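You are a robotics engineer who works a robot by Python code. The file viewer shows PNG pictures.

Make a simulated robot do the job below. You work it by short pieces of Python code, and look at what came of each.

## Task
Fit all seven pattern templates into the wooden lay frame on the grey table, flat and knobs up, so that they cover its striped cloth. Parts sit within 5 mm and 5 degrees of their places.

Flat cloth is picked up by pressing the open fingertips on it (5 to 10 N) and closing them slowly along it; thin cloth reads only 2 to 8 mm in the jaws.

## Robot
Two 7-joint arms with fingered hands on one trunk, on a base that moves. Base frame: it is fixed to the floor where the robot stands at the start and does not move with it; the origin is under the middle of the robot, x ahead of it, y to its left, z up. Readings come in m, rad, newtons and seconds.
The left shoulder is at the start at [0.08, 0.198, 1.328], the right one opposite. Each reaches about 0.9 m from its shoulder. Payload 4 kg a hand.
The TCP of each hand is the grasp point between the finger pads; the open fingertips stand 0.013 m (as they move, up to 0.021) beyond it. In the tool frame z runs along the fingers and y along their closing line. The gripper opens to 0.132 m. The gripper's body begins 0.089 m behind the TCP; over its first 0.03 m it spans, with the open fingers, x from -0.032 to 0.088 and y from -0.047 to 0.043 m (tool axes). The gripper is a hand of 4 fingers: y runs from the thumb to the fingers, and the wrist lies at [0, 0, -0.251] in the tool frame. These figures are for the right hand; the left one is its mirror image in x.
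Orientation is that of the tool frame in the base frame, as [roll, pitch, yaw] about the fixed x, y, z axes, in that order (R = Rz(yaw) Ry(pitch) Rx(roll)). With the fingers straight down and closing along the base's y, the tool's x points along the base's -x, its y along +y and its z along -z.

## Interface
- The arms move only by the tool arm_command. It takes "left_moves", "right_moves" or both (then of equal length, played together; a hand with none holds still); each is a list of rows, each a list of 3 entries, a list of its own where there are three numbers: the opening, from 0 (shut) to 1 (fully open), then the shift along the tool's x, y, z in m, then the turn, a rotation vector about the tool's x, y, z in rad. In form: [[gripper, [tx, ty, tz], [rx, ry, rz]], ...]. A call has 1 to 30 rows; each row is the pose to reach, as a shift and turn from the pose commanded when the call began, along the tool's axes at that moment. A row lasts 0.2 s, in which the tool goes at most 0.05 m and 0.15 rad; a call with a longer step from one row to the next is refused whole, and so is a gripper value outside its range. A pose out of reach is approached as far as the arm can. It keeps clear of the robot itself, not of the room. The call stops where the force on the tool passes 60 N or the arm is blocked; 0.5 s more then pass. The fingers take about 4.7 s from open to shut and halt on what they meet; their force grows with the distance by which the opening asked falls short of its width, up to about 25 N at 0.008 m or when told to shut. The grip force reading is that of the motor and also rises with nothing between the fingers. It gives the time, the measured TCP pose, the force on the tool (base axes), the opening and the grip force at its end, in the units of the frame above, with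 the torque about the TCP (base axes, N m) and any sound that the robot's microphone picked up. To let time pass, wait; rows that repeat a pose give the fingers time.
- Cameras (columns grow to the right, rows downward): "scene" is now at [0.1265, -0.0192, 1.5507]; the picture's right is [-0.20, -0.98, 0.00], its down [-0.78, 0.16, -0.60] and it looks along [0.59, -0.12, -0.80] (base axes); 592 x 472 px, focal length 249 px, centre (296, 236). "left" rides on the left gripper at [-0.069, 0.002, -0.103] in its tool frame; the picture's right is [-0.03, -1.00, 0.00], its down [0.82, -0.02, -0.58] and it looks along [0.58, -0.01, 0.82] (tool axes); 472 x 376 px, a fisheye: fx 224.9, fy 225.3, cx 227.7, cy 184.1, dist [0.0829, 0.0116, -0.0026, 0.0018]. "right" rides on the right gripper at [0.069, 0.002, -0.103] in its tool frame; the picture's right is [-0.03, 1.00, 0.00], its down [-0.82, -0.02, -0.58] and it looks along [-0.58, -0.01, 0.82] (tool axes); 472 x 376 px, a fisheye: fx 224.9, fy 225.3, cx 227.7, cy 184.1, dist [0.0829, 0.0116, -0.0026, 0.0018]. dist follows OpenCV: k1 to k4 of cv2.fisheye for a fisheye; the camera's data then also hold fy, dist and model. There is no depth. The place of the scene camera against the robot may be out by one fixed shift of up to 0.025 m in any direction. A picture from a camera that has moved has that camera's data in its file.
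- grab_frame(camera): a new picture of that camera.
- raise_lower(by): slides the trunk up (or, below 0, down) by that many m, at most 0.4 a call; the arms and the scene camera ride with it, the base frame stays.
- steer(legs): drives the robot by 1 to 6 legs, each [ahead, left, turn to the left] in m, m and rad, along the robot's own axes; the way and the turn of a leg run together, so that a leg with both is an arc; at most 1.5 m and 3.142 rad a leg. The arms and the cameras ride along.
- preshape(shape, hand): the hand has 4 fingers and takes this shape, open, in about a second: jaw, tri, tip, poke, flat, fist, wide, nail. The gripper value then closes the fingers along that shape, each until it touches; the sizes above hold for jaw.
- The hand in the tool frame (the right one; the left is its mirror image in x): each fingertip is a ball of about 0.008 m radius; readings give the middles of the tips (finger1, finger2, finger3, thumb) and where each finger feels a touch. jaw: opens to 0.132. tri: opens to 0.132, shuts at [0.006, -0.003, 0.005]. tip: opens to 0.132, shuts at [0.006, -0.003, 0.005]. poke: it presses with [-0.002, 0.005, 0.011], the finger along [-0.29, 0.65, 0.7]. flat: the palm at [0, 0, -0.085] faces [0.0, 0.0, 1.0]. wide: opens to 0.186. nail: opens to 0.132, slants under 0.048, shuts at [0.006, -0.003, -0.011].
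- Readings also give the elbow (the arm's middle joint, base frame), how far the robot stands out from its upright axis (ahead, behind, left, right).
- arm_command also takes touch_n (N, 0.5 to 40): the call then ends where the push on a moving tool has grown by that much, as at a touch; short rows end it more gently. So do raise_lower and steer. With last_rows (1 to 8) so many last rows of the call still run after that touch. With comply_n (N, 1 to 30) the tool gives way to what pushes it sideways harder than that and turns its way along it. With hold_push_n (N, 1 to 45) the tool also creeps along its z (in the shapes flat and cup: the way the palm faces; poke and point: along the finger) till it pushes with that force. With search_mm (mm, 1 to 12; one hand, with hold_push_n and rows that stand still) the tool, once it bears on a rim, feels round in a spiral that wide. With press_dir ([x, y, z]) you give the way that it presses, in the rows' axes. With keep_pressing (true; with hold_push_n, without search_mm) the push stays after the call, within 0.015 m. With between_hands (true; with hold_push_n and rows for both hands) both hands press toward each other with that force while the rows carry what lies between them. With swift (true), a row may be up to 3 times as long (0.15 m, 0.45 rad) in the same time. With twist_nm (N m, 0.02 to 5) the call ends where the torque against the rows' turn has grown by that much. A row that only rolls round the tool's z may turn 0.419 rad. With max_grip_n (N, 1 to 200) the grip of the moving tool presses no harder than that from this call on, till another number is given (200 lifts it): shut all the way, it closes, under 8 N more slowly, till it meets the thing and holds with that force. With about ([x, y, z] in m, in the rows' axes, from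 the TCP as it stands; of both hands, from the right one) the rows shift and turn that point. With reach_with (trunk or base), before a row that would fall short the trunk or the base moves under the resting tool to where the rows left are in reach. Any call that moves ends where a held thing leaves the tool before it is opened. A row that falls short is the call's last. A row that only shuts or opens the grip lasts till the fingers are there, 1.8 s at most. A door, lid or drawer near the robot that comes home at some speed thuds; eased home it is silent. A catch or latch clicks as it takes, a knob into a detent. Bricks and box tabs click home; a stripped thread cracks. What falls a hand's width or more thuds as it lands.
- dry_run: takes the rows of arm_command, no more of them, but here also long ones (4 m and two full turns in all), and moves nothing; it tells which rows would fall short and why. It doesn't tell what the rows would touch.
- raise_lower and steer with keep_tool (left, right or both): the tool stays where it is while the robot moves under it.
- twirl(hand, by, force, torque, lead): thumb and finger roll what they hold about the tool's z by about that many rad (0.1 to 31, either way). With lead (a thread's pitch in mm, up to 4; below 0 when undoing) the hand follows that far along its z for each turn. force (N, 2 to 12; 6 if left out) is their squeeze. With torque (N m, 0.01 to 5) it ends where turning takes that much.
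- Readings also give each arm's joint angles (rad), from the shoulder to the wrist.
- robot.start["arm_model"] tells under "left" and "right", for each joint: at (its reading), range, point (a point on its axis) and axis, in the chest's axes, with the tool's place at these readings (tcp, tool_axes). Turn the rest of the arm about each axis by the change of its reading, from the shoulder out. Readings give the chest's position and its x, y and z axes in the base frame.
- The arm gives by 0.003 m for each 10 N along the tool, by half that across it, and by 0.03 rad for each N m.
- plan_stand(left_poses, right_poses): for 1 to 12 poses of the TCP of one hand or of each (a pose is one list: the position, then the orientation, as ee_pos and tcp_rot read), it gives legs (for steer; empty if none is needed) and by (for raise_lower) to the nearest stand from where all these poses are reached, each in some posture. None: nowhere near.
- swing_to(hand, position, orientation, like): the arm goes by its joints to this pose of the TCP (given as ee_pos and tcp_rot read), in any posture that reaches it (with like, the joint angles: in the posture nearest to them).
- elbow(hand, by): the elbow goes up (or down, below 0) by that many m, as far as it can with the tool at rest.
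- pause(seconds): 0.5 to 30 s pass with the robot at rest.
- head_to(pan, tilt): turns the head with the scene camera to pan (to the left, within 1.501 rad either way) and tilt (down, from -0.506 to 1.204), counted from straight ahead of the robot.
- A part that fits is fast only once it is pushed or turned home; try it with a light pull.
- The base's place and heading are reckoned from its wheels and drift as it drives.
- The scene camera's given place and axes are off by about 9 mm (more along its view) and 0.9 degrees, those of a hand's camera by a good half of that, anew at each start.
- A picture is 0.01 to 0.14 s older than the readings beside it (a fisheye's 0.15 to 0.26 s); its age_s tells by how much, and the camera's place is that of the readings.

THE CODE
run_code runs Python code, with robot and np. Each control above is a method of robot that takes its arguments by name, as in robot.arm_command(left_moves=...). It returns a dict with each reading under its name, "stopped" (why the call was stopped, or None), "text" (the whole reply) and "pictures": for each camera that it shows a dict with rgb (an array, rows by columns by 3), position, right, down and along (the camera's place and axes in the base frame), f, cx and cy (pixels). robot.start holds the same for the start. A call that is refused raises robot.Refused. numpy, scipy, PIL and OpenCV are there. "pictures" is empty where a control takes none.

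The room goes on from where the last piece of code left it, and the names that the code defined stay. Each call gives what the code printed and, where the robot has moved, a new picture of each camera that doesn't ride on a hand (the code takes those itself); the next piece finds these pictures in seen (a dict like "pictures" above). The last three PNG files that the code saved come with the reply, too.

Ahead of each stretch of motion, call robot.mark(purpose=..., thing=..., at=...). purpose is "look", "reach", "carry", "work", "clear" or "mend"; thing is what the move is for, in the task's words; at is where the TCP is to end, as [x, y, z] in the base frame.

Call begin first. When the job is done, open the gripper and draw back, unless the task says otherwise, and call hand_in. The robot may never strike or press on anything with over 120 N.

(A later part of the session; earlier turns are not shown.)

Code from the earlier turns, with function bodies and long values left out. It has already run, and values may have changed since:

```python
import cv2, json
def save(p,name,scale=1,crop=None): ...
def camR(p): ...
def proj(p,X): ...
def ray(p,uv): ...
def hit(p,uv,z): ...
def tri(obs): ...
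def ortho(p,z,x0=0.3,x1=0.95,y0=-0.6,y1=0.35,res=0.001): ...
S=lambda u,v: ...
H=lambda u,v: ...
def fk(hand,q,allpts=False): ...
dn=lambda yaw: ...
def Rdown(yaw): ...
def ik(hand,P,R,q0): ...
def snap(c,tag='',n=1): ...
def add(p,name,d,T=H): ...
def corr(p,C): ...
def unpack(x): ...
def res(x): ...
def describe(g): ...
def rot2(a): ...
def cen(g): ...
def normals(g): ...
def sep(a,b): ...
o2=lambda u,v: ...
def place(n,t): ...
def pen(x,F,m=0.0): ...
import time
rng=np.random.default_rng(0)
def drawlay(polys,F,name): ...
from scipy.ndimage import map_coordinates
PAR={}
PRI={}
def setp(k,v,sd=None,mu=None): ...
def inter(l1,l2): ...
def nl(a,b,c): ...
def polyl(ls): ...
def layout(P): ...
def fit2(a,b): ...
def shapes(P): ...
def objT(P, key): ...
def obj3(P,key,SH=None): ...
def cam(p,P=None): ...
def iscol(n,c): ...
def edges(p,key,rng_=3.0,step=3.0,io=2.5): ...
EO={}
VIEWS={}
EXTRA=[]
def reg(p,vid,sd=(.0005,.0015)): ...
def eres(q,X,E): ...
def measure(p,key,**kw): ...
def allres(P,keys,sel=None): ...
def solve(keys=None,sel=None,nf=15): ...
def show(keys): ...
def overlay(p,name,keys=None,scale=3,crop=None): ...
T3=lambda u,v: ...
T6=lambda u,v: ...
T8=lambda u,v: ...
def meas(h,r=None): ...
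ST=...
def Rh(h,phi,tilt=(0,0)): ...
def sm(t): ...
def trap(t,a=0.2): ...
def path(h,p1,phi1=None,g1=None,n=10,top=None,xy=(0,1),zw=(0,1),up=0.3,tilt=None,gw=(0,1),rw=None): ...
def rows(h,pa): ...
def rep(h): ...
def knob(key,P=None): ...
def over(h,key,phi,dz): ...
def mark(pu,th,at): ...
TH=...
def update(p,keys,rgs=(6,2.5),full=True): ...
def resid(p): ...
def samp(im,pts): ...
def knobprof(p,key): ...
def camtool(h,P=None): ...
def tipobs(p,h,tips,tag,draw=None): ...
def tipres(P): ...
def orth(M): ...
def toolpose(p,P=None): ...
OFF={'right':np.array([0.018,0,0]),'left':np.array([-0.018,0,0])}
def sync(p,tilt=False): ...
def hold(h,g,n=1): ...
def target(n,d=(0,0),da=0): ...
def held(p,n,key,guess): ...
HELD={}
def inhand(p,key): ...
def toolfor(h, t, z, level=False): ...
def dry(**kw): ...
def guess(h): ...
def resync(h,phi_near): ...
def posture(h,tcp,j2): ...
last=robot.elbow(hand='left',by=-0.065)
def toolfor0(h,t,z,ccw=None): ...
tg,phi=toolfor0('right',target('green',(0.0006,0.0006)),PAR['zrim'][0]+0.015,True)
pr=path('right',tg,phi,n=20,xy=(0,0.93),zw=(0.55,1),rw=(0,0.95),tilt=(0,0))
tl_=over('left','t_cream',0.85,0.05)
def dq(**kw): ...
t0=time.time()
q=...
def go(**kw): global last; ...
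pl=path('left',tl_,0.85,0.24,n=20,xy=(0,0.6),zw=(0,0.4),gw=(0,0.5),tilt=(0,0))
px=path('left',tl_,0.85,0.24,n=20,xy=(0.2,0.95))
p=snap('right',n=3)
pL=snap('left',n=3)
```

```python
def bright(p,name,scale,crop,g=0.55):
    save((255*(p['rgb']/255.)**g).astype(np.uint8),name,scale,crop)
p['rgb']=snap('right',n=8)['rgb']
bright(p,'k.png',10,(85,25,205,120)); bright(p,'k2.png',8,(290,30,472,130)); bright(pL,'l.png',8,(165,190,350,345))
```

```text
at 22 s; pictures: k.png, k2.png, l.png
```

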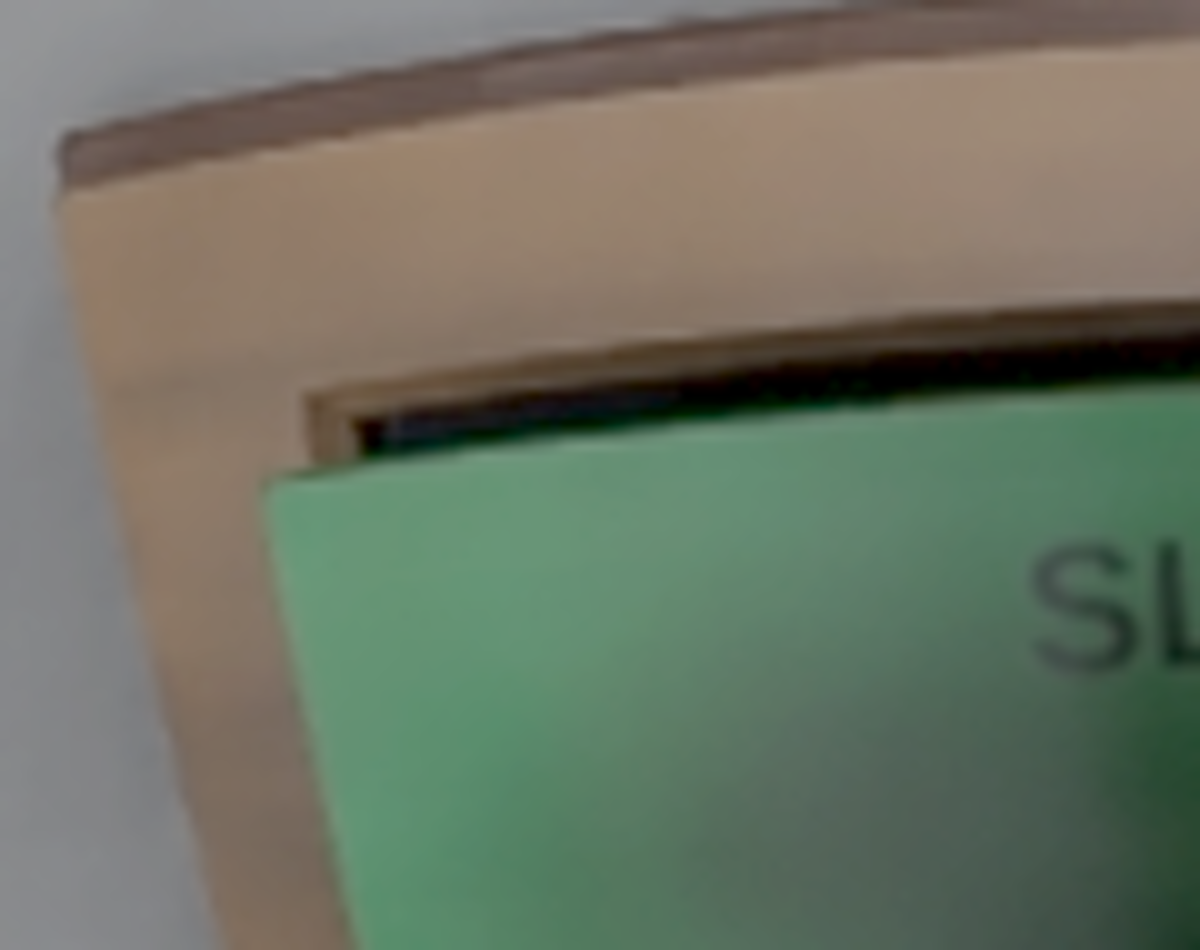

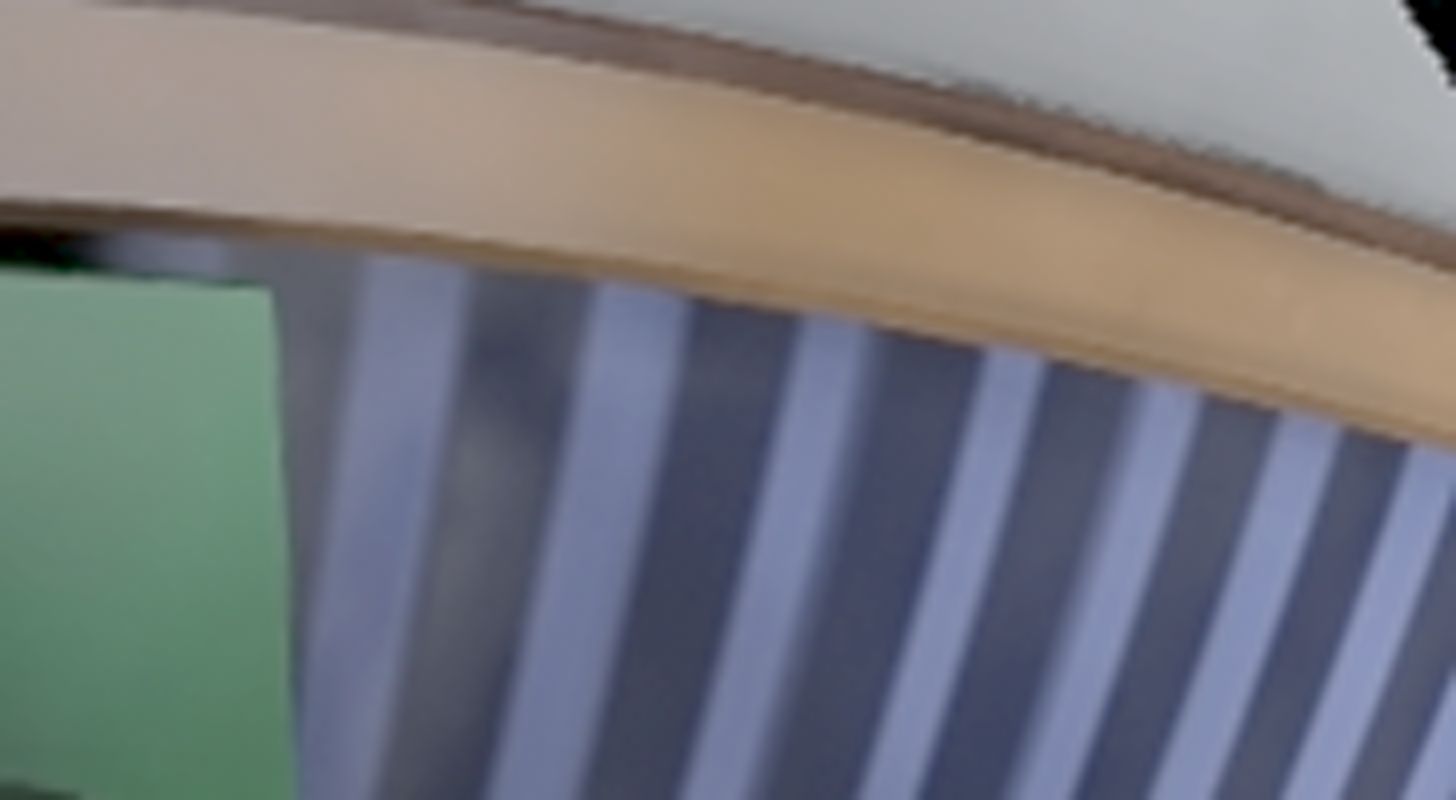

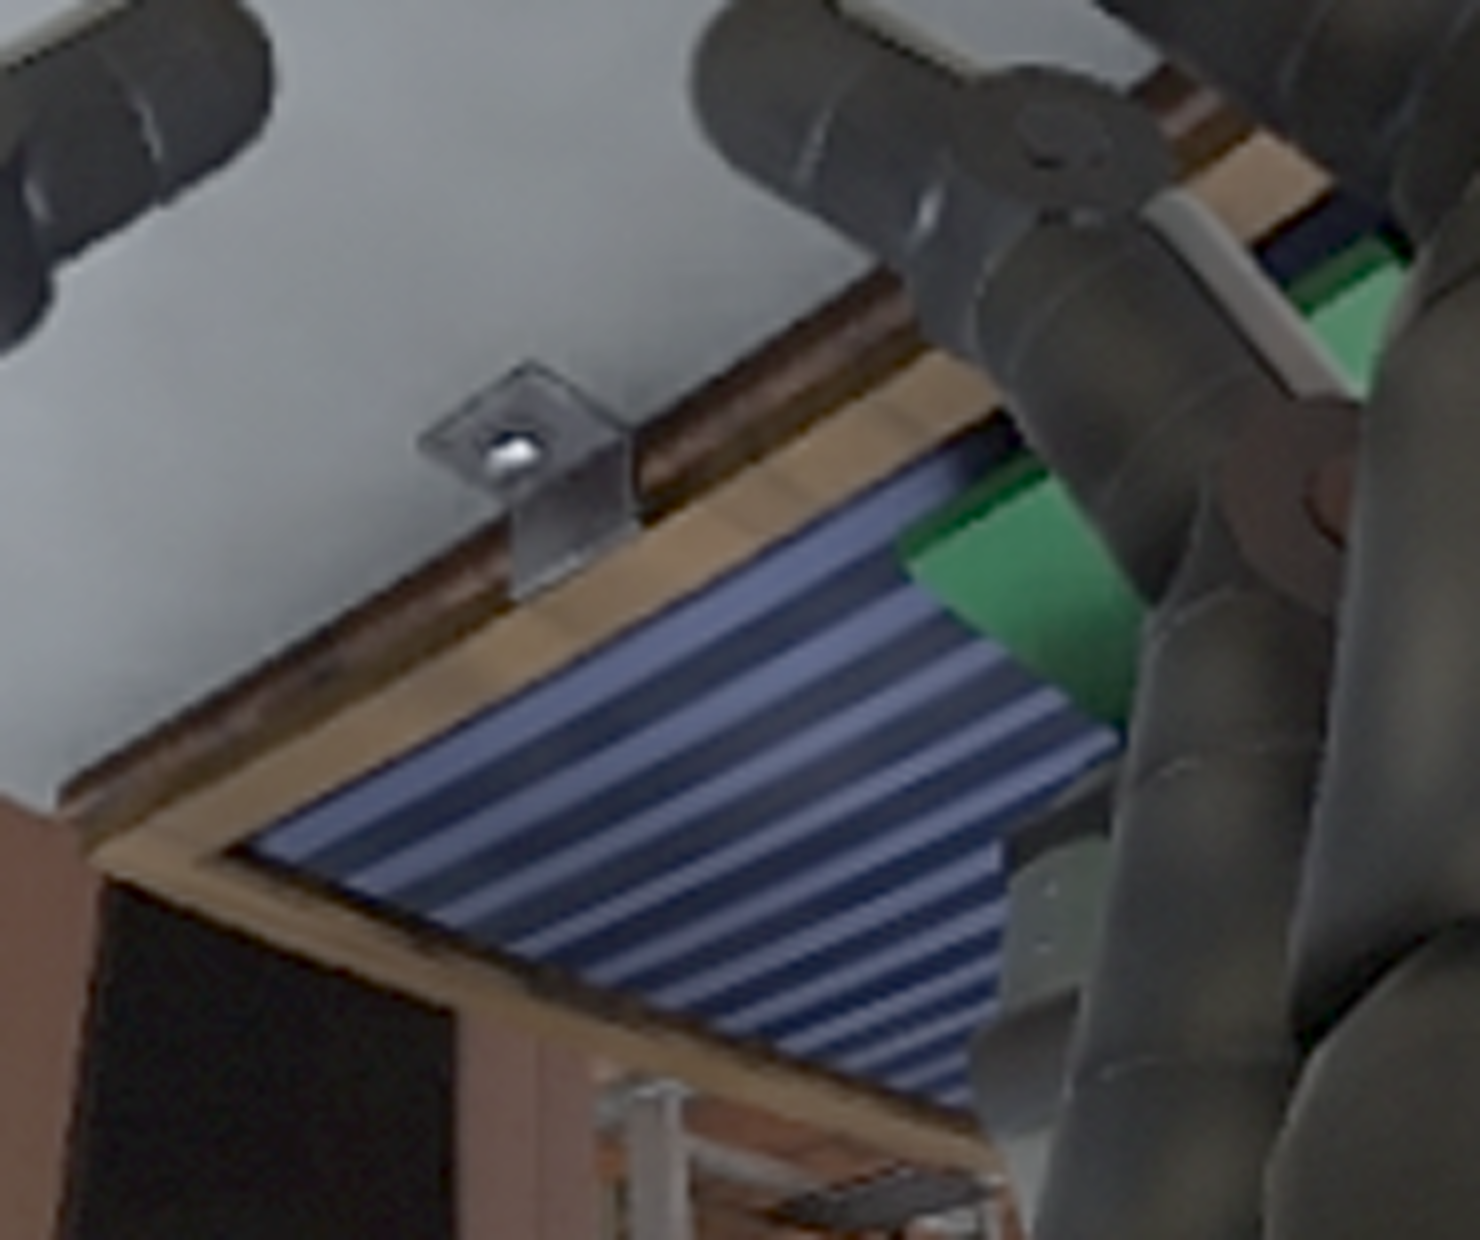

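```python
setp('bev',[0.002,0.002,0.018],[.001,.0006,.005]); setp('zin',PAR['zrim'][0],0.004)
FK=['frame','Ftop','Fout']
_layout=layout
def shapes(P):
    o=_layout(P); r={n:(g if n=='frame' else g-cen(g)) for n,g in o.items()}
    F=o['frame']; n=normals(F); Lf=np.c_[n,(F*n).sum(1)]
    r['Ftop']=polyl(Lf+[0,0,P['bev'][0]]); r['Fout']=polyl(Lf+[0,0,P['bev'][2]]); return r
_objT=objT
def objT(P,key):
    if key in FK:
        R,t=_objT(P,'frame'); return R,t-[0,0,P['bev'][1]*(key=='frame')]
    return _objT(P,key)
def iscol(n,c):
    h,s_,v=cv2.cvtColor(np.float32(np.clip(c,0,255)/255).reshape(1,1,3),cv2.COLOR_RGB2HSV)[0,0]
    if n in FK: return 12<h<45 and .17<s_<.75 and (.1 if n=='frame' else .2)<v<.85
    return {'orange':12<h<38 and s_>.55 and v>.3,'teal':170<h<205 and s_>.35 and v>.2,'red':(h>338 or h<5) and s_>.5 and v>.25,'green':115<h<160 and s_>.25 and v>.13,
     'yellow':42<h<65 and s_>.5 and v>.3,'pink':295<h<338 and .25<s_<.7 and v>.35,'cream':25<h<110 and .03<s_<.35 and v>.4}[n]
def edges(p,key,rng_=3.0,step=3.0,io=2.5):
    q=cam(p); X=obj3(PAR,key); n=key.split('_')[-1]; im=p['rgb'].astype(float); Hh,Ww=im.shape[:2]; out=[]; sg=-1 if key in ('frame','Ftop') else 1
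    ts=np.arange(-rng_-io-1,rng_+io+1.01,0.25); ko=int(io*4); msk=p.get('mask')
    for k in range(len(X)):
        A,B=X[k],X[(k+1)%len(X)]; e=(B-A)/np.linalg.norm(B-A); nn=sg*np.array([e[1],-e[0],0])
        ss=np.linspace(0,1,200); uv=proj(q,A+ss[:,None]*(B-A)); cl=np.r_[0,np.cumsum(np.linalg.norm(np.diff(uv,axis=0),axis=1))]
        if cl[-1]>3000: continue
        for d in np.arange(3.5,cl[-1]-3.49,step):
            M=A+np.interp(d,cl,ss)*(B-A); u=proj(q,M); vw=M-q['position']
            if vw@q['along']<0.01 or not(7<u[0]<Ww-8 and 7<u[1]<Hh-8): continue
            if msk is not None and msk[int(u[1]),int(u[0])]>(key[0]=='h'): continue
            tg=proj(q,M+e*1e-4)-u; tg/=np.linalg.norm(tg); no=np.array([tg[1],-tg[0]])
            if no@(proj(q,M+nn*1e-4)-u)<0: no=-no
            sw=no@(proj(q,M-[0,0,0.005])-u); slope=(vw@nn)/-vw[2]; ki=ko; wmul=1
            if key=='frame':
                if sw>0.3 or slope>1: continue
                sw=0; ki=7
            if key=='Ftop':
                if slope>1: sw=0
                else:
                    sw=no@(proj(q,M+nn*PAR['bev'][0]-[0,0,PAR['bev'][1]])-u); wmul=1.5
                    if sw<2.6: continue
            pts=u+ts[:,None,None]*no+np.array([-1,0,1])[None,:,None]*tg
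            pr=np.stack([map_coordinates(im[...,c],[pts[...,1],pts[...,0]],order=1,mode='nearest').mean(1) for c in range(3)],1)
            gr=np.zeros(len(ts)); gr[2:-2]=np.linalg.norm(pr[4:]-pr[:-4],axis=1); got=None
            order=range(ko+2,len(ts)-ko-2)
            for i in (order[::-1] if key=='frame' else order):
                if gr[i]>10 and gr[i]>=gr[i-3:i+4].max() and iscol(n,pr[i-ki]):
                    if key!='frame' and gr[i]<0.45*gr[i:i+8].max(): continue
                    if key=='frame' and gr[i]<0.45*gr[i-7:i].max(): continue
                    ci=pr[i-ki-2:i-ki+2].mean(0)
                    thin=key[:2]=='f_'
                    co=pr[i+ko-1:i+ko+3].mean(0) if (sw<0.15 and not thin) else pr[i+1+np.argmin(pr[i+1:i+ko+1].sum(1))]
                    dd=ci-co
                    if np.linalg.norm(dd)<24: continue
                    if sw<0.15 and key!='Fout' and not thin and iscol(n,co): continue
                    al=(pr-co)@dd/(dd@dd)
                    for j in range(i-4,i+5):
                        if al[j]>=.5>al[j+1]: got=ts[j]+0.25*(al[j]-.5)/(al[j]-al[j+1]); break
                    break
            if got is not None:
                w=0.3 if sw<0.15 else (0.45 if sw>1.8 else 0.8)
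                if 0.15<=sw<1.8: got+=0.25
                if key[:2]=='f_': w=max(w,0.5)
                if key in FK and np.linalg.norm(vw)>0.4: wmul*=1.5
                out.append((k,*(u+got*no),w*wmul))
    return np.array(out).reshape(-1,4)
for v in VIEWS: PRI[v]=(np.zeros(6),np.array([.001]*3+[.002]*3))
def loosefit(p,keys,free=(),rgs=(6,3)):
    for rg in rgs:
        c={k:measure(p,k,rng_=min(rg,1.5) if k=='Ftop' else rg) for k in keys if not(k=='Ftop' and rg>3)}
        old=PRI[p['vid']]; PRI[p['vid']]=(old[0],old[1]*4); solve([p['vid']]+list(free),sel=lambda v,k:v==p['vid']); PRI[p['vid']]=old
    print(p['vid'],c)
loosefit(p,FK+['t_cream','h7_green'],['h7_green']); loosefit(pL,FK+['t_cream','t_orange','t_teal','t_yellow'])
pS=snap('scene',n=4); reg(pS,'v9'); loosefit(pS,['t_orange','t_teal','t_red','t_yellow','t_pink'],rgs=(3,2))
# the held plate keeps its place in the fingers between pictures
LINKS=[('v4','h4_green','v5','h5_green'),('v5','h5_green','v7','h7_green')]
def relpose(P,v,k):
    q=cam(VIEWS[v],P); Rc=camR(q); R,t=objT(P,k); return Rc.T@R,Rc.T@(t-q['position'])
def linkres(P):
    o=[]
    for a,ka,b,kb in LINKS:
        Ra,ta=relpose(P,a,ka); Rb,tb=relpose(P,b,kb); M=Ra@Rb.T; o+=[(ta-tb)/0.0003,np.array([M[2,1],M[0,2],M[1,0]])/0.006]
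    return np.concatenate(o)
EXTRA.append(linkres); PRI['h4_green'][1][4:]=0.003
for it in range(2):
    for v,q in VIEWS.items():
        for k in set([k for vv,k in EO if vv==v]+(FK if v!='v9' else [])): measure(q,k,rng_=1.5 if k=='Ftop' else 2.5)
    t0=time.time(); print(solve(nf=6),time.time()-t0)
show(['right','left','zt','zrim','bev','fpose','fdim','gap','h7_green','v7','v8']); resid(p); resid(pL); overlay(p,'r.png'); overlay(pL,'l.png'); print(target('green'))
```

```text
v7 {'frame': 102, 'Ftop': 96, 'Fout': 161, 't_cream': 49, 'h7_green': 136}
v8 {'frame': 0, 'Ftop': 32, 'Fout': 45, 't_cream': 118, 't_orange': 42, 't_teal': 21, 't_yellow': 28}
v9 {'t_orange': 30, 't_teal': 33, 't_red': 37, 't_yellow': 28, 't_pink': 19}
(np.float64(974.8621293165456), 5001) 8.53856635093689
(np.float64(772.2598814604227), 5142) 8.584237098693848
right [-0.0011  0.002   0.0042 -0.004   0.0064  0.0017] +- [0.0002 0.0002 0.0003 0.0011 0.0011 0.0012]
left [ 0.002  -0.001   0.0041 -0.0018  0.0001  0.0123] +- [0.0003 0.0002 0.0003 0.0013 0.0014 0.0013]
zt [0.7852] +- [0.0005]
zrim [0.794] +- [0.0005]
bev [0.001  0.0011 0.015 ] +- [0.0004 0.0004 0.0001]
fpose [ 0.5493 -0.0931  0.1008] +- [0.0005 0.0004 0.0015]
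fdim [0.2132 0.3235 0.0408 0.041 ] +- [0.0005 0.0006 0.0003 0.0003]
gap [0.0004 0.002 ] +- [0.0002 0.0003]
h7_green [0.6046 0.0117 0.8062 0.0994 0.0072 0.0057] +- [0.0005 0.0005 0.0006 0.0041 0.0062 0.0065]
v7 [-0.0003 -0.0006 -0.0003 -0.0025  0.0011  0.0006] +- [0.0005 0.0005 0.0004 0.0012 0.0016 0.0012]
v8 [ 0.0001  0.0004 -0.0011 -0.001  -0.0001 -0.001 ] +- [0.0005 0.0006 0.0005 0.0013 0.0014 0.0013]
v7 frame [(3, 101, -0.28, 0.3)]
v7 Fout [(0, 29, -0.0, 0.3), (1, 19, -0.05, 0.3), (3, 116, 0.14, 0.3), (4, 49, -0.03, 0.3)]
v7 t_cream [(0, 9, 0.02, 0.3), (1, 32, -0.16, 0.45), (2, 7, 0.27, 0.8)]
v7 h7_green [(0, 69, 0.16, 0.8), (1, 27, 0.0, 0.3), (2, 13, 0.07, 0.3), (3, 26, 0.0, 0.3)]
v8 Fout [(0, 13, -0.05, 0.4), (3, 3, 2.18, 1.07), (4, 45, -0.09, 0.45)]
v8 t_cream [(0, 9, 0.01, 0.3), (1, 22, -0.06, 0.3), (2, 37, -0.04, 0.3), (3, 32, -0.02, 0.3), (4, 18, -0.01, 0.3)]
v8 t_orange [(0, 21, -0.12, 0.45), (1, 21, 0.03, 0.3)]
v8 t_teal [(0, 12, -0.02, 0.57), (3, 9, 0.13, 0.45)]
v8 t_yellow [(1, 10, 0.07, 0.3), (3, 16, 0.2, 0.45)]
v8 Ftop [(4, 40, -0.03, 0.3)]
[0.6049 0.011  0.1008]
at 22 s; pictures: r.png, l.png
```

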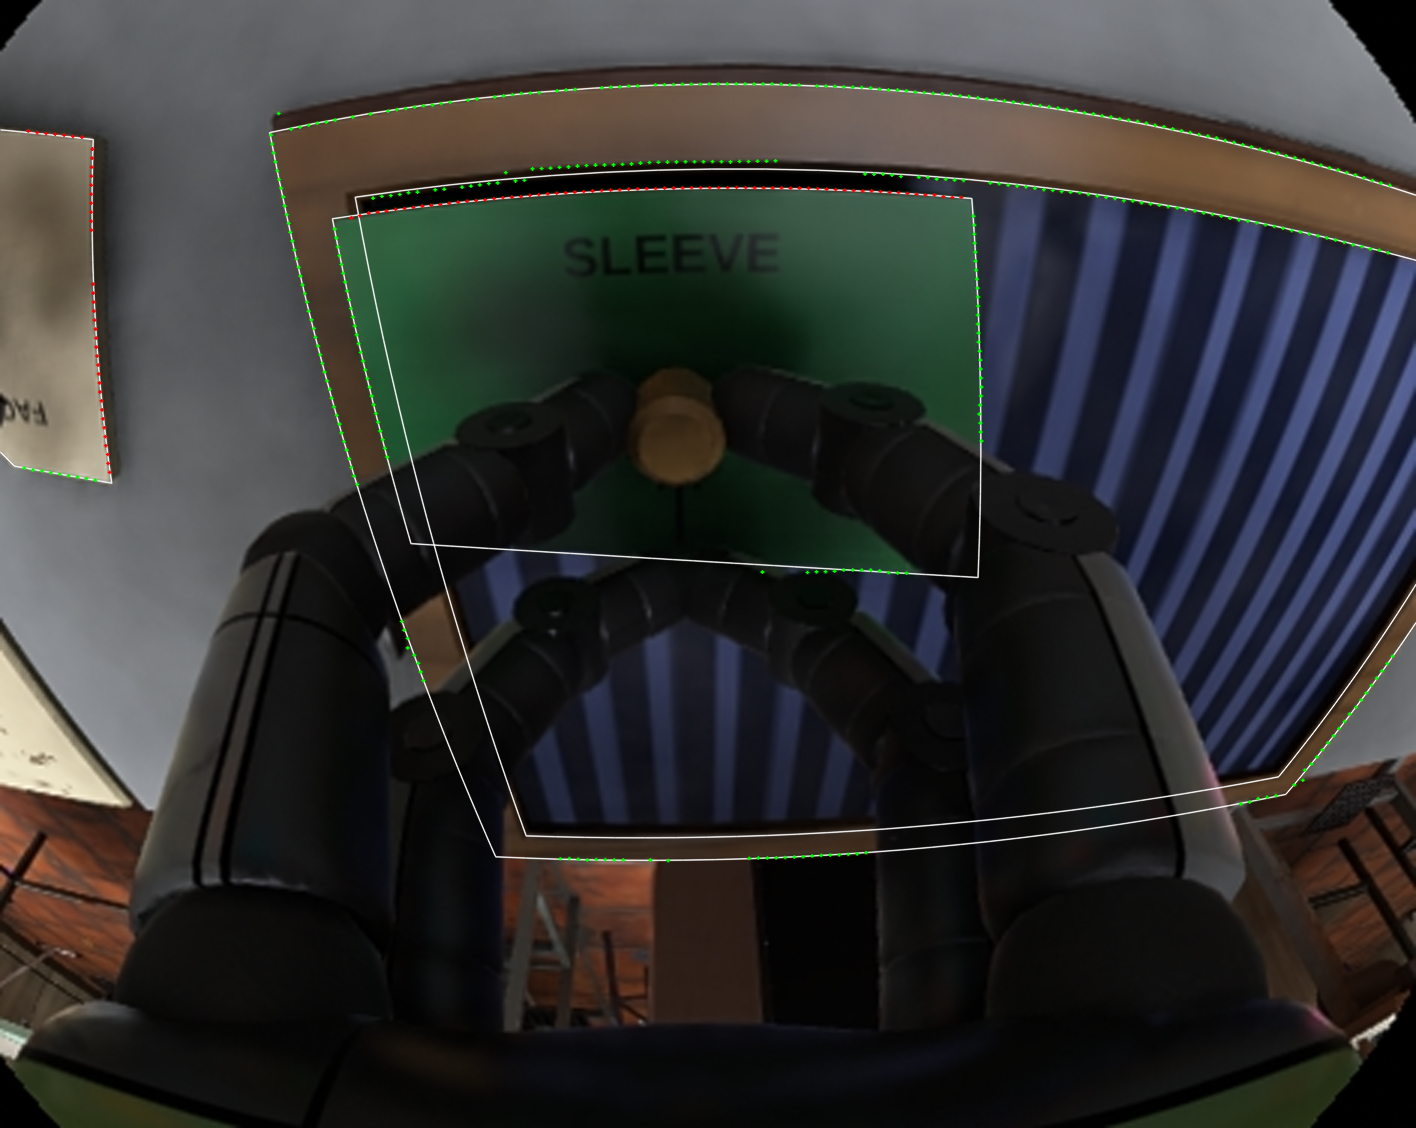

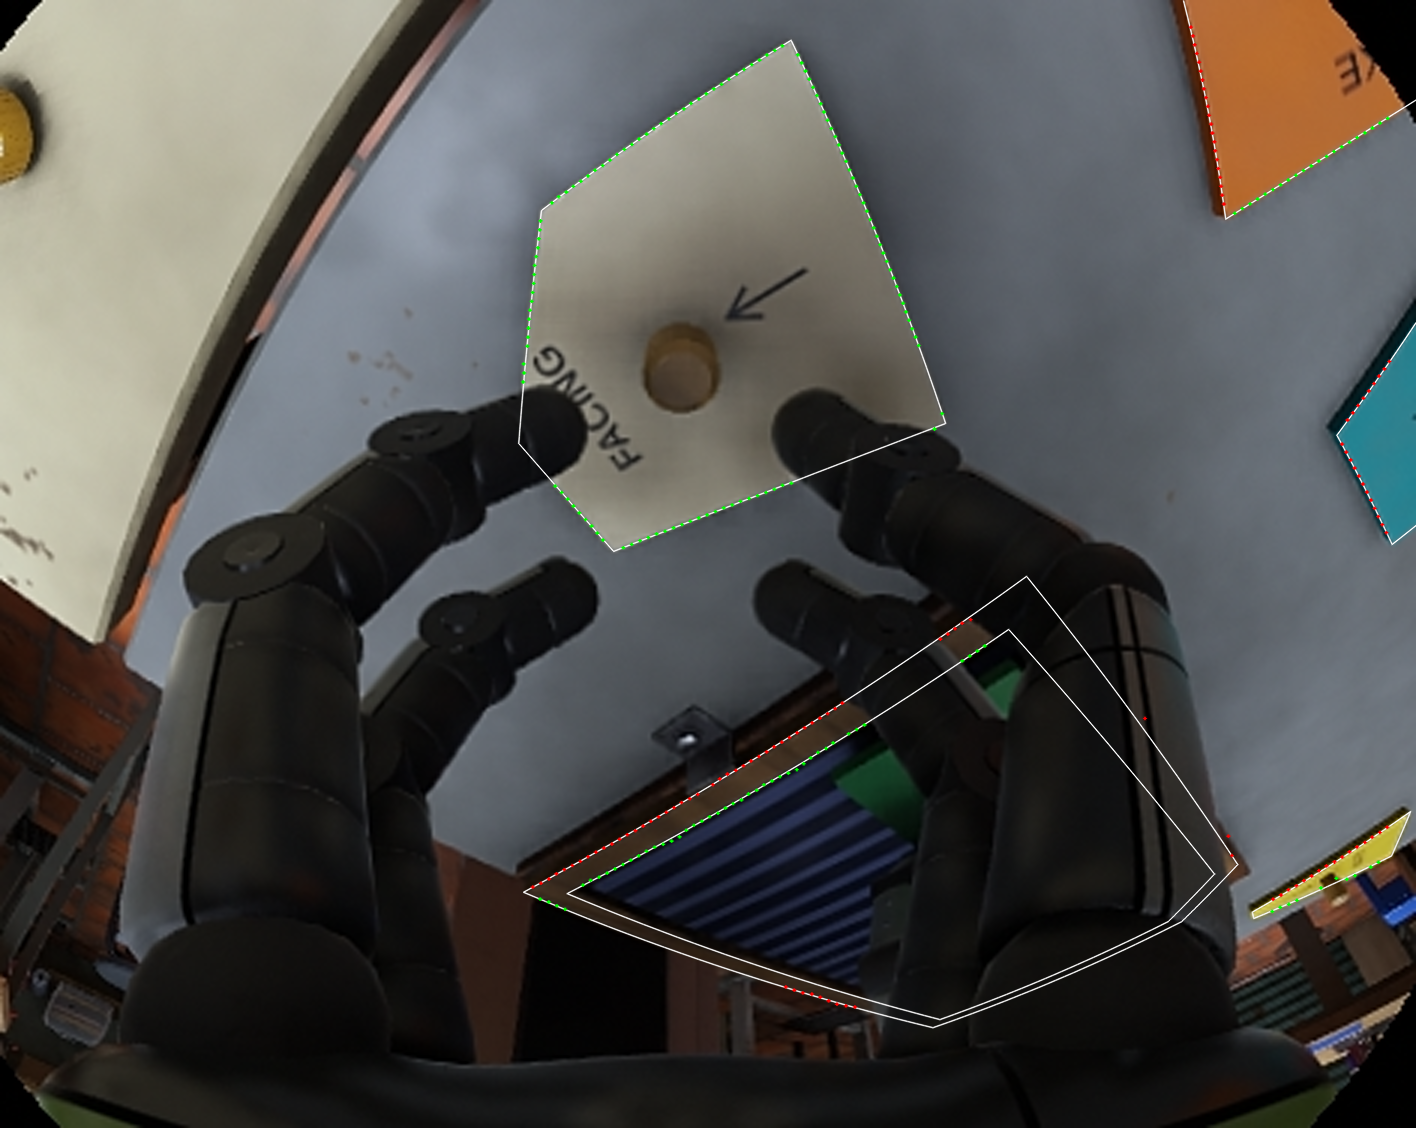

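```python
setp('bev',[0.002,0.002,0.0156],[.0002,.0005,.002]); PAR['fdim'][:2]-=0.0012; PAR['gap'][1]-=0.0006
for it in range(2):
    for v,q in VIEWS.items():
        if v!='v9':
            for k in FK: measure(q,k,rng_=1.75)
    for v in list(VIEWS):
        if v[:2] in('v0','v1'): EO.pop((v,'frame'),None)
    print(solve(nf=5))
show(['zt','zrim','bev','fpose','fdim','gap','h7_green']); resid(p); resid(VIEWS['v5']); resid(VIEWS['v2']); resid(pL); overlay(p,'r.png',scale=4,crop=(60,0,472,220)); print(target('green'))
def gaps(key,others=()):
    X=obj3(PAR,key); F=obj3(PAR,'frame')[:,:2]; nf=normals(F); d=(F*nf).sum(1)-X[:,:2]@nf.T; o=[]
    for j,w in enumerate(['near','right','chamfer','far','left']):
        if (d[:,j]<0.008).any(): o.append((w,np.round(d[d[:,j]<0.008,j]*1000,1).tolist()))
    for k in others:
        s_=sep(X[:,:2],obj3(PAR,k)[:,:2])
        if s_<0.008 and k!=key: o.append((k,round(float(s_)*1000,1)))
    print(key,o,'z-zrim',np.round((X[:,2]-PAR['zrim'])*1000,1))
gaps('h7_green')
```

```text
(np.float64(684.815611665857), 4966)
(np.float64(708.6797845753366), 4976)
zt [0.7852] +- [0.0005]
zrim [0.794] +- [0.0005]
bev [0.0019 0.0023 0.0156] +- [0.0001 0.0004 0.0001]
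fpose [ 0.5494 -0.093   0.1013] +- [0.0005 0.0004 0.0015]
fdim [0.2119 0.322  0.0406 0.0405] +- [0.0006 0.0006 0.0003 0.0003]
gap [0.0004 0.0014] +- [0.0002 0.0003]
h7_green [0.6046 0.0115 0.8064 0.0985 0.0079 0.0054] +- [0.0005 0.0005 0.0006 0.0041 0.0063 0.0065]
v7 frame [(3, 75, 0.05, 0.3)]
v7 Fout [(0, 30, 0.11, 0.3), (1, 19, 0.0, 0.3), (3, 125, -0.07, 0.3), (4, 49, -0.06, 0.3)]
v7 t_cream [(0, 9, 0.04, 0.3), (1, 32, -0.18, 0.45), (2, 7, 0.36, 0.8)]
v7 h7_green [(0, 69, 0.15, 0.8), (1, 27, 0.0, 0.3), (2, 13, 0.07, 0.3), (3, 26, 0.0, 0.3)]
v7 Ftop [(0, 7, -2.23, 0.68), (3, 90, 0.12, 0.67), (4, 8, 0.15, 0.68)]
v5 h5_green [(0, 69, -0.18, 0.8), (1, 27, 0.03, 0.3), (2, 27, -0.07, 0.3), (3, 26, 0.05, 0.3)]
v5 frame [(2, 8, -0.13, 0.3), (3, 57, 0.05, 0.3)]
v5 t_red [(0, 30, -0.1, 0.45), (1, 23, -0.07, 0.3), (2, 12, 0.0, 0.3), (3, 15, -0.35, 0.3)]
v5 t_yellow [(2, 12, 0.02, 0.3), (3, 17, 0.03, 0.45)]
v5 t_teal [(0, 1, -2.71, 0.45), (1, 25, 0.14, 0.45), (2, 21, -0.01, 0.3), (3, 7, -0.02, 0.3)]
v5 t_cream [(0, 2, 0.04, 0.3), (1, 16, 0.19, 0.45), (3, 4, 0.09, 0.3), (4, 4, 0.12, 0.3)]
v5 Fout [(2, 12, 0.14, 0.8), (3, 23, 0.14, 0.8), (4, 27, -0.07, 0.3)]
v2 t_teal [(0, 11, 0.04, 0.45), (1, 16, 0.04, 0.45), (2, 14, -0.04, 0.3), (3, 8, 0.03, 0.3)]
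v2 t_red [(0, 35, -0.0, 0.45), (1, 18, 0.01, 0.3), (2, 32, -0.04, 0.3), (3, 10, -0.01, 0.3)]
v2 t_green [(0, 51, -0.22, 0.8), (1, 18, 0.01, 0.3), (2, 30, -0.07, 0.3), (3, 17, 0.05, 0.3)]
v2 t_yellow [(0, 5, 0.03, 0.3), (1, 38, -0.05, 0.3), (2, 12, 0.05, 0.3), (3, 45, -0.06, 0.45)]
v2 frame [(3, 23, 0.04, 0.3)]
v2 Fout [(2, 5, 0.09, 0.8), (3, 70, 0.23, 0.8)]
v8 Fout [(0, 13, -0.09, 0.4), (3, 3, 0.06, 1.07), (4, 44, 0.03, 0.45)]
v8 t_cream [(0, 9, 0.0, 0.3), (1, 22, -0.04, 0.3), (2, 37, -0.04, 0.3), (3, 32, -0.0, 0.3), (4, 18, 0.0, 0.3)]
v8 t_orange [(0, 21, -0.13, 0.45), (1, 21, 0.02, 0.3)]
v8 t_teal [(0, 12, -0.05, 0.57), (3, 9, 0.13, 0.45)]
v8 t_yellow [(1, 10, 0.07, 0.3), (3, 16, 0.2, 0.45)]
v8 Ftop [(4, 41, -0.11, 0.3)]
[0.6049 0.011  0.1013]
h7_green [('far', [1.9, 1.6]), ('left', [1.0, 0.8])] z-zrim [11.8 12.7 13.  12. ]
at 22 s; pictures: r.png
```

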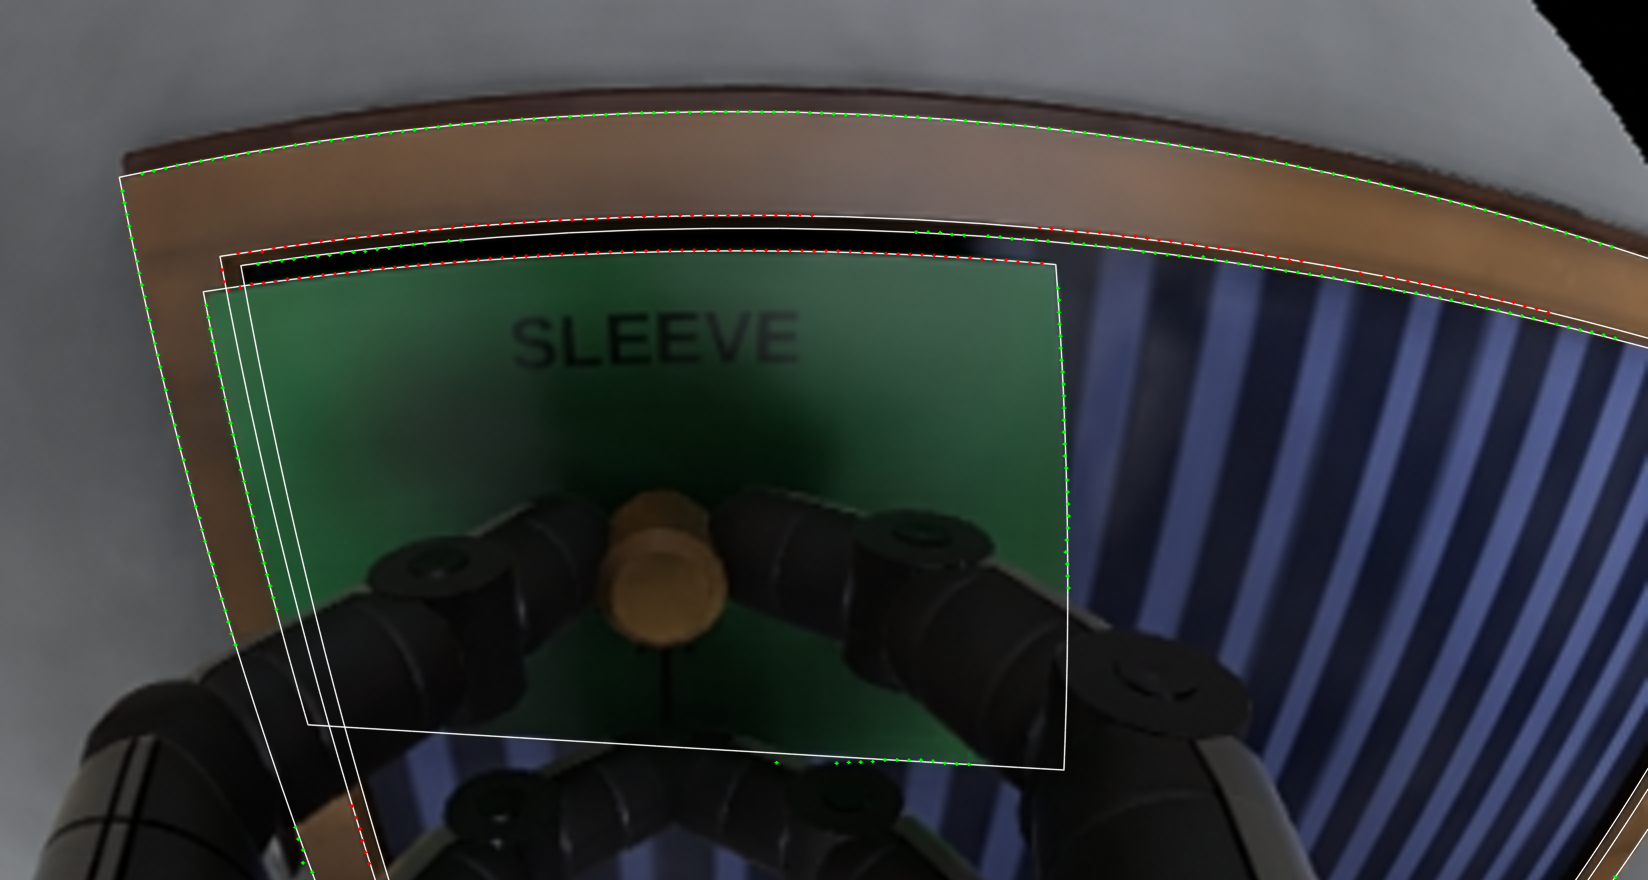

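```python
def seatpath(h,n,d_in,d_end,zs,da=0,k0=2,k1=(3,5),level=True):
    # zs: heights of the plate's top over the rim, per row; d_in / d_end: shift from its design place on entering / at the end
    s=ST[h]; Rr,tr=HELD[h]; R0=Rh(h,s['phi'],s['tilt']); c0=s['p']+R0@tr; out=[]
    _,phi,tilt=toolfor(h,target(n,d_end,da),0,level=level); tilt=s['tilt']+(tilt-s['tilt'])*0.7
    for i,z in enumerate(zs):
        a=min(1,(i+1)/k0); b=np.clip((i+1-k1[0])/(k1[1]-k1[0]),0,1)
        xy=target(n,np.array(d_in)*(1-b)+np.array(d_end)*b)[:2]*a+c0[:2]*(1-a); ph=s['phi']+a*(phi-s['phi']); tl=s['tilt']+a*(tilt-s['tilt'])
        out.append(dict(p=np.r_[xy,PAR['zrim'][0]+z/1000]-Rh(h,ph,tl)@tr,phi=ph,tilt=tl,g=0.0))
    return out
inhand(p,'h7_green'); sync(p,True)
gw=PAR['gap'][1]
pa=seatpath('right','green',(gw-0.0006,gw-0.0006),(gw,gw),[10,7,4,2,0.8,0,-0.8,-1.6,-2.4,-3.2,-4])
print(np.array([w['p']-ST['right']['p'] for w in pa])*1000)
mark('carry',TH['green'],pa[6]['p']); go(right=pa,touch_n=3)
p=snap('right',n=4); reg(p,'v10',(.001,.002)); held(p,'green','h10_green',guess('right'))
loosefit(p,['frame','Fout','t_cream','h10_green'],['h10_green']); gaps('h10_green'); inhand(p,'h10_green'); bright(p,'r.png',4,(60,0,400,220))
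```

```text
in hand knob [ 0.0164 -0.0003  0.0174] pose [0.6046 0.0115 0.8064 0.0985 0.0079 0.0054] sd [0.0005 0.0005 0.0006 0.0041 0.0063 0.0065]
sync right [-0.6 -0.1 -0.3] [ 0.005   0.0019 -0.0048]
[[  0.5234   0.2341  -2.4221]
 [  1.0469   0.4681  -5.4506]
 [  1.0469   0.4681  -8.4506]
 [  1.3151   0.7969 -10.4506]
 [  1.5832   1.1257 -11.6506]
 [  1.5832   1.1257 -12.4506]
 [  1.5832   1.1257 -13.2506]
 [  1.5832   1.1257 -14.0506]
 [  1.5832   1.1257 -14.8506]
 [  1.5832   1.1257 -15.6506]
 [  1.5832   1.1257 -16.4506]]
t 24.7 chest [0.3131, -0.1265, 1.3258] ['right_touch: [[0.0175, 0.0072, 0.0046], -, -, [0.0173, -0.0086, 0.0051]]', "stopped in row 9 (right hand): the force on the tool changed by as much as was asked; the commanded pose now lies on the row's line, as far along as the tool got"]
right pos [0.5913 0.0124 0.8101] err mm [0. 0. 0.] rot [ 0. -0.  0.] F [0.3, 0.2, -0.5] T [-0.01, -0.02, -0.02] w 0.0069 gf 10.2 q [-0.981, -0.473, 1.258, 0.834, 2.478, 1.983, -1.26]
v10 {'frame': 107, 'Fout': 220, 't_cream': 43, 'h10_green': 137}
h10_green [('far', [-0.2, -0.2]), ('left', [0.3, 0.3])] z-zrim [-1.4 -0.1  0.3 -1. ]
in hand knob [0.0161 0.     0.0171] pose [0.6064 0.0123 0.7934 0.1007 0.0104 0.0076] sd [0.0002 0.0005 0.0003 0.0045 0.0154 0.0127]
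at 25 s; pictures: scene, r.png
```

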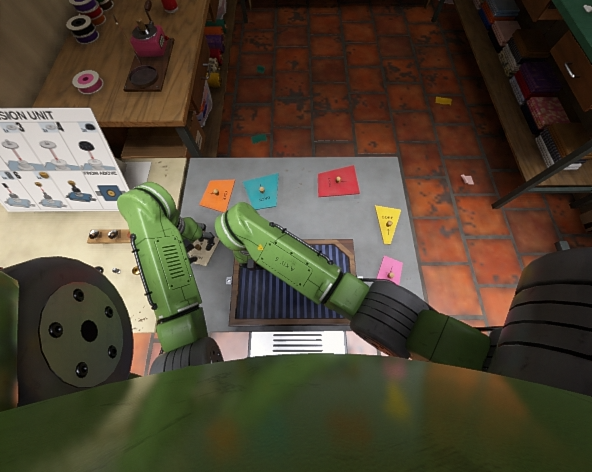

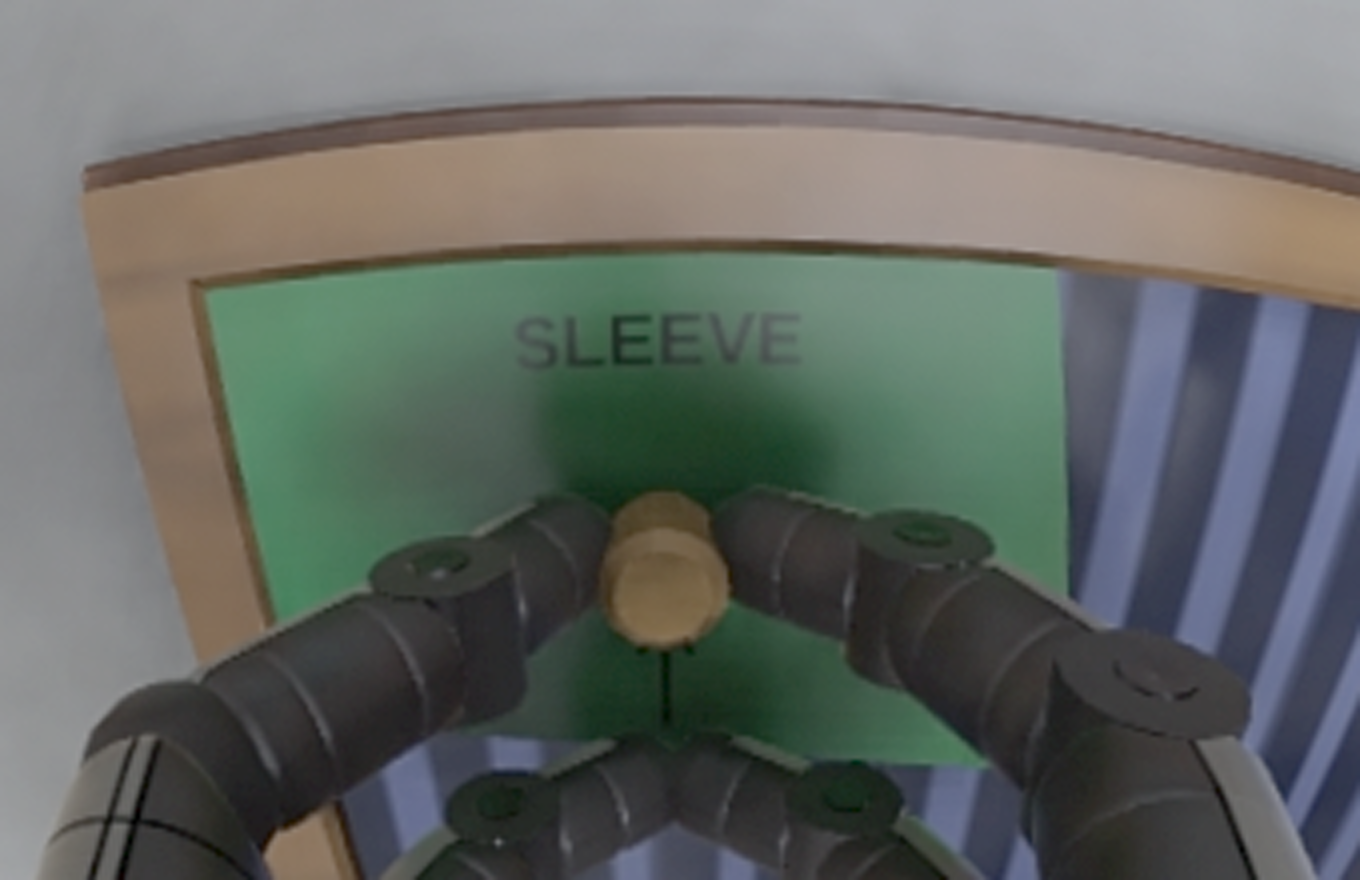

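```python
sync(p,True); sync(pL,True)
def grasp_path(h,key,n=6,g=0.2):
    phi=ST[h]['phi']; tl=ST[h]['tilt']*0.5; tg=knob(key)-Rh(h,phi,tl)@(OFF[h]+[0,0,0.005])+[0,0,0.0125]
    return path(h,tg,phi,g,n=n,xy=(0,0.6),tilt=tl)
pl=grasp_path('left','t_cream',5); pr=hold('right',0.22,5)
assert dry(left=pl,right=pr)
mark('clear',TH['green'],ST['right']['p']); go(left=pl,right=pr)
NV=[11]
def view(c,n=3):
    p=snap(c,n=n); reg(p,f'v{NV[0]}_',(.001,.002)); NV[0]+=1; return p
p=view('right'); pL=view('left')
h_=PAR['h10_green']; setp('f_green',h_[[0,1,3]],[.01,.01,.1]); setp('zin',PAR['zrim'][0]-0.0007,0.002)
loosefit(p,['frame','Fout','t_cream','f_green'],['f_green']); gaps('f_green'); loosefit(pL,FK+['t_cream','t_orange','t_teal'])
def centred(p,key): tp,tR=toolpose(p); print('knob in tool',np.round(tR.T@(knob(key)+[0,0,0.0125]-tp)*1000,1))
centred(pL,'t_cream'); overlay(p,'r.png',scale=2); overlay(pL,'l.png',scale=2)
```

```text
sync right [-0.3 -0.   0.3] [ 0.0007 -0.0005  0.0022]
sync left [-1.  -0.4  0.4] [ 0.0014 -0.0045 -0.0005]
['every row is in reach']
t 26.1 chest [0.3132, -0.1263, 1.3258] []
left pos [0.6058 0.189  0.8032] err mm [ 0.7 -0.7  0.6] rot [0.0012 0.0014 0.0041] F [-0.2, 0.9, 0.6] T [0.01, -0.03, -0.07] w 0.0253 gf 0.1 q [0.351, -0.668, 0.775, 1.656, 2.37, 2.19, -1.939]
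right pos [0.5912 0.0127 0.8099] err mm [ 0.2  0.3 -0.5] rot [-0.0027  0.0003  0.0008] F [0.4, 0.5, -0.7] T [-0.01, 0.02, -0.02] w 0.0275 gf 0.0 q [-0.981, -0.471, 1.258, 0.833, 2.48, 1.983, -1.26]
v11_ {'frame': 115, 'Fout': 233, 't_cream': 21, 'f_green': 110}
f_green [('far', [-0.4, -0.1]), ('left', [-0.1, 0.1])] z-zrim [-0.7 -0.7 -0.7 -0.7]
v12_ {'frame': 6, 'Ftop': 40, 'Fout': 69, 't_cream': 104, 't_orange': 34, 't_teal': 0}
knob in tool [-18.1  -0.3   4.7]
at 26 s; pictures: scene, r.png, l.png
```

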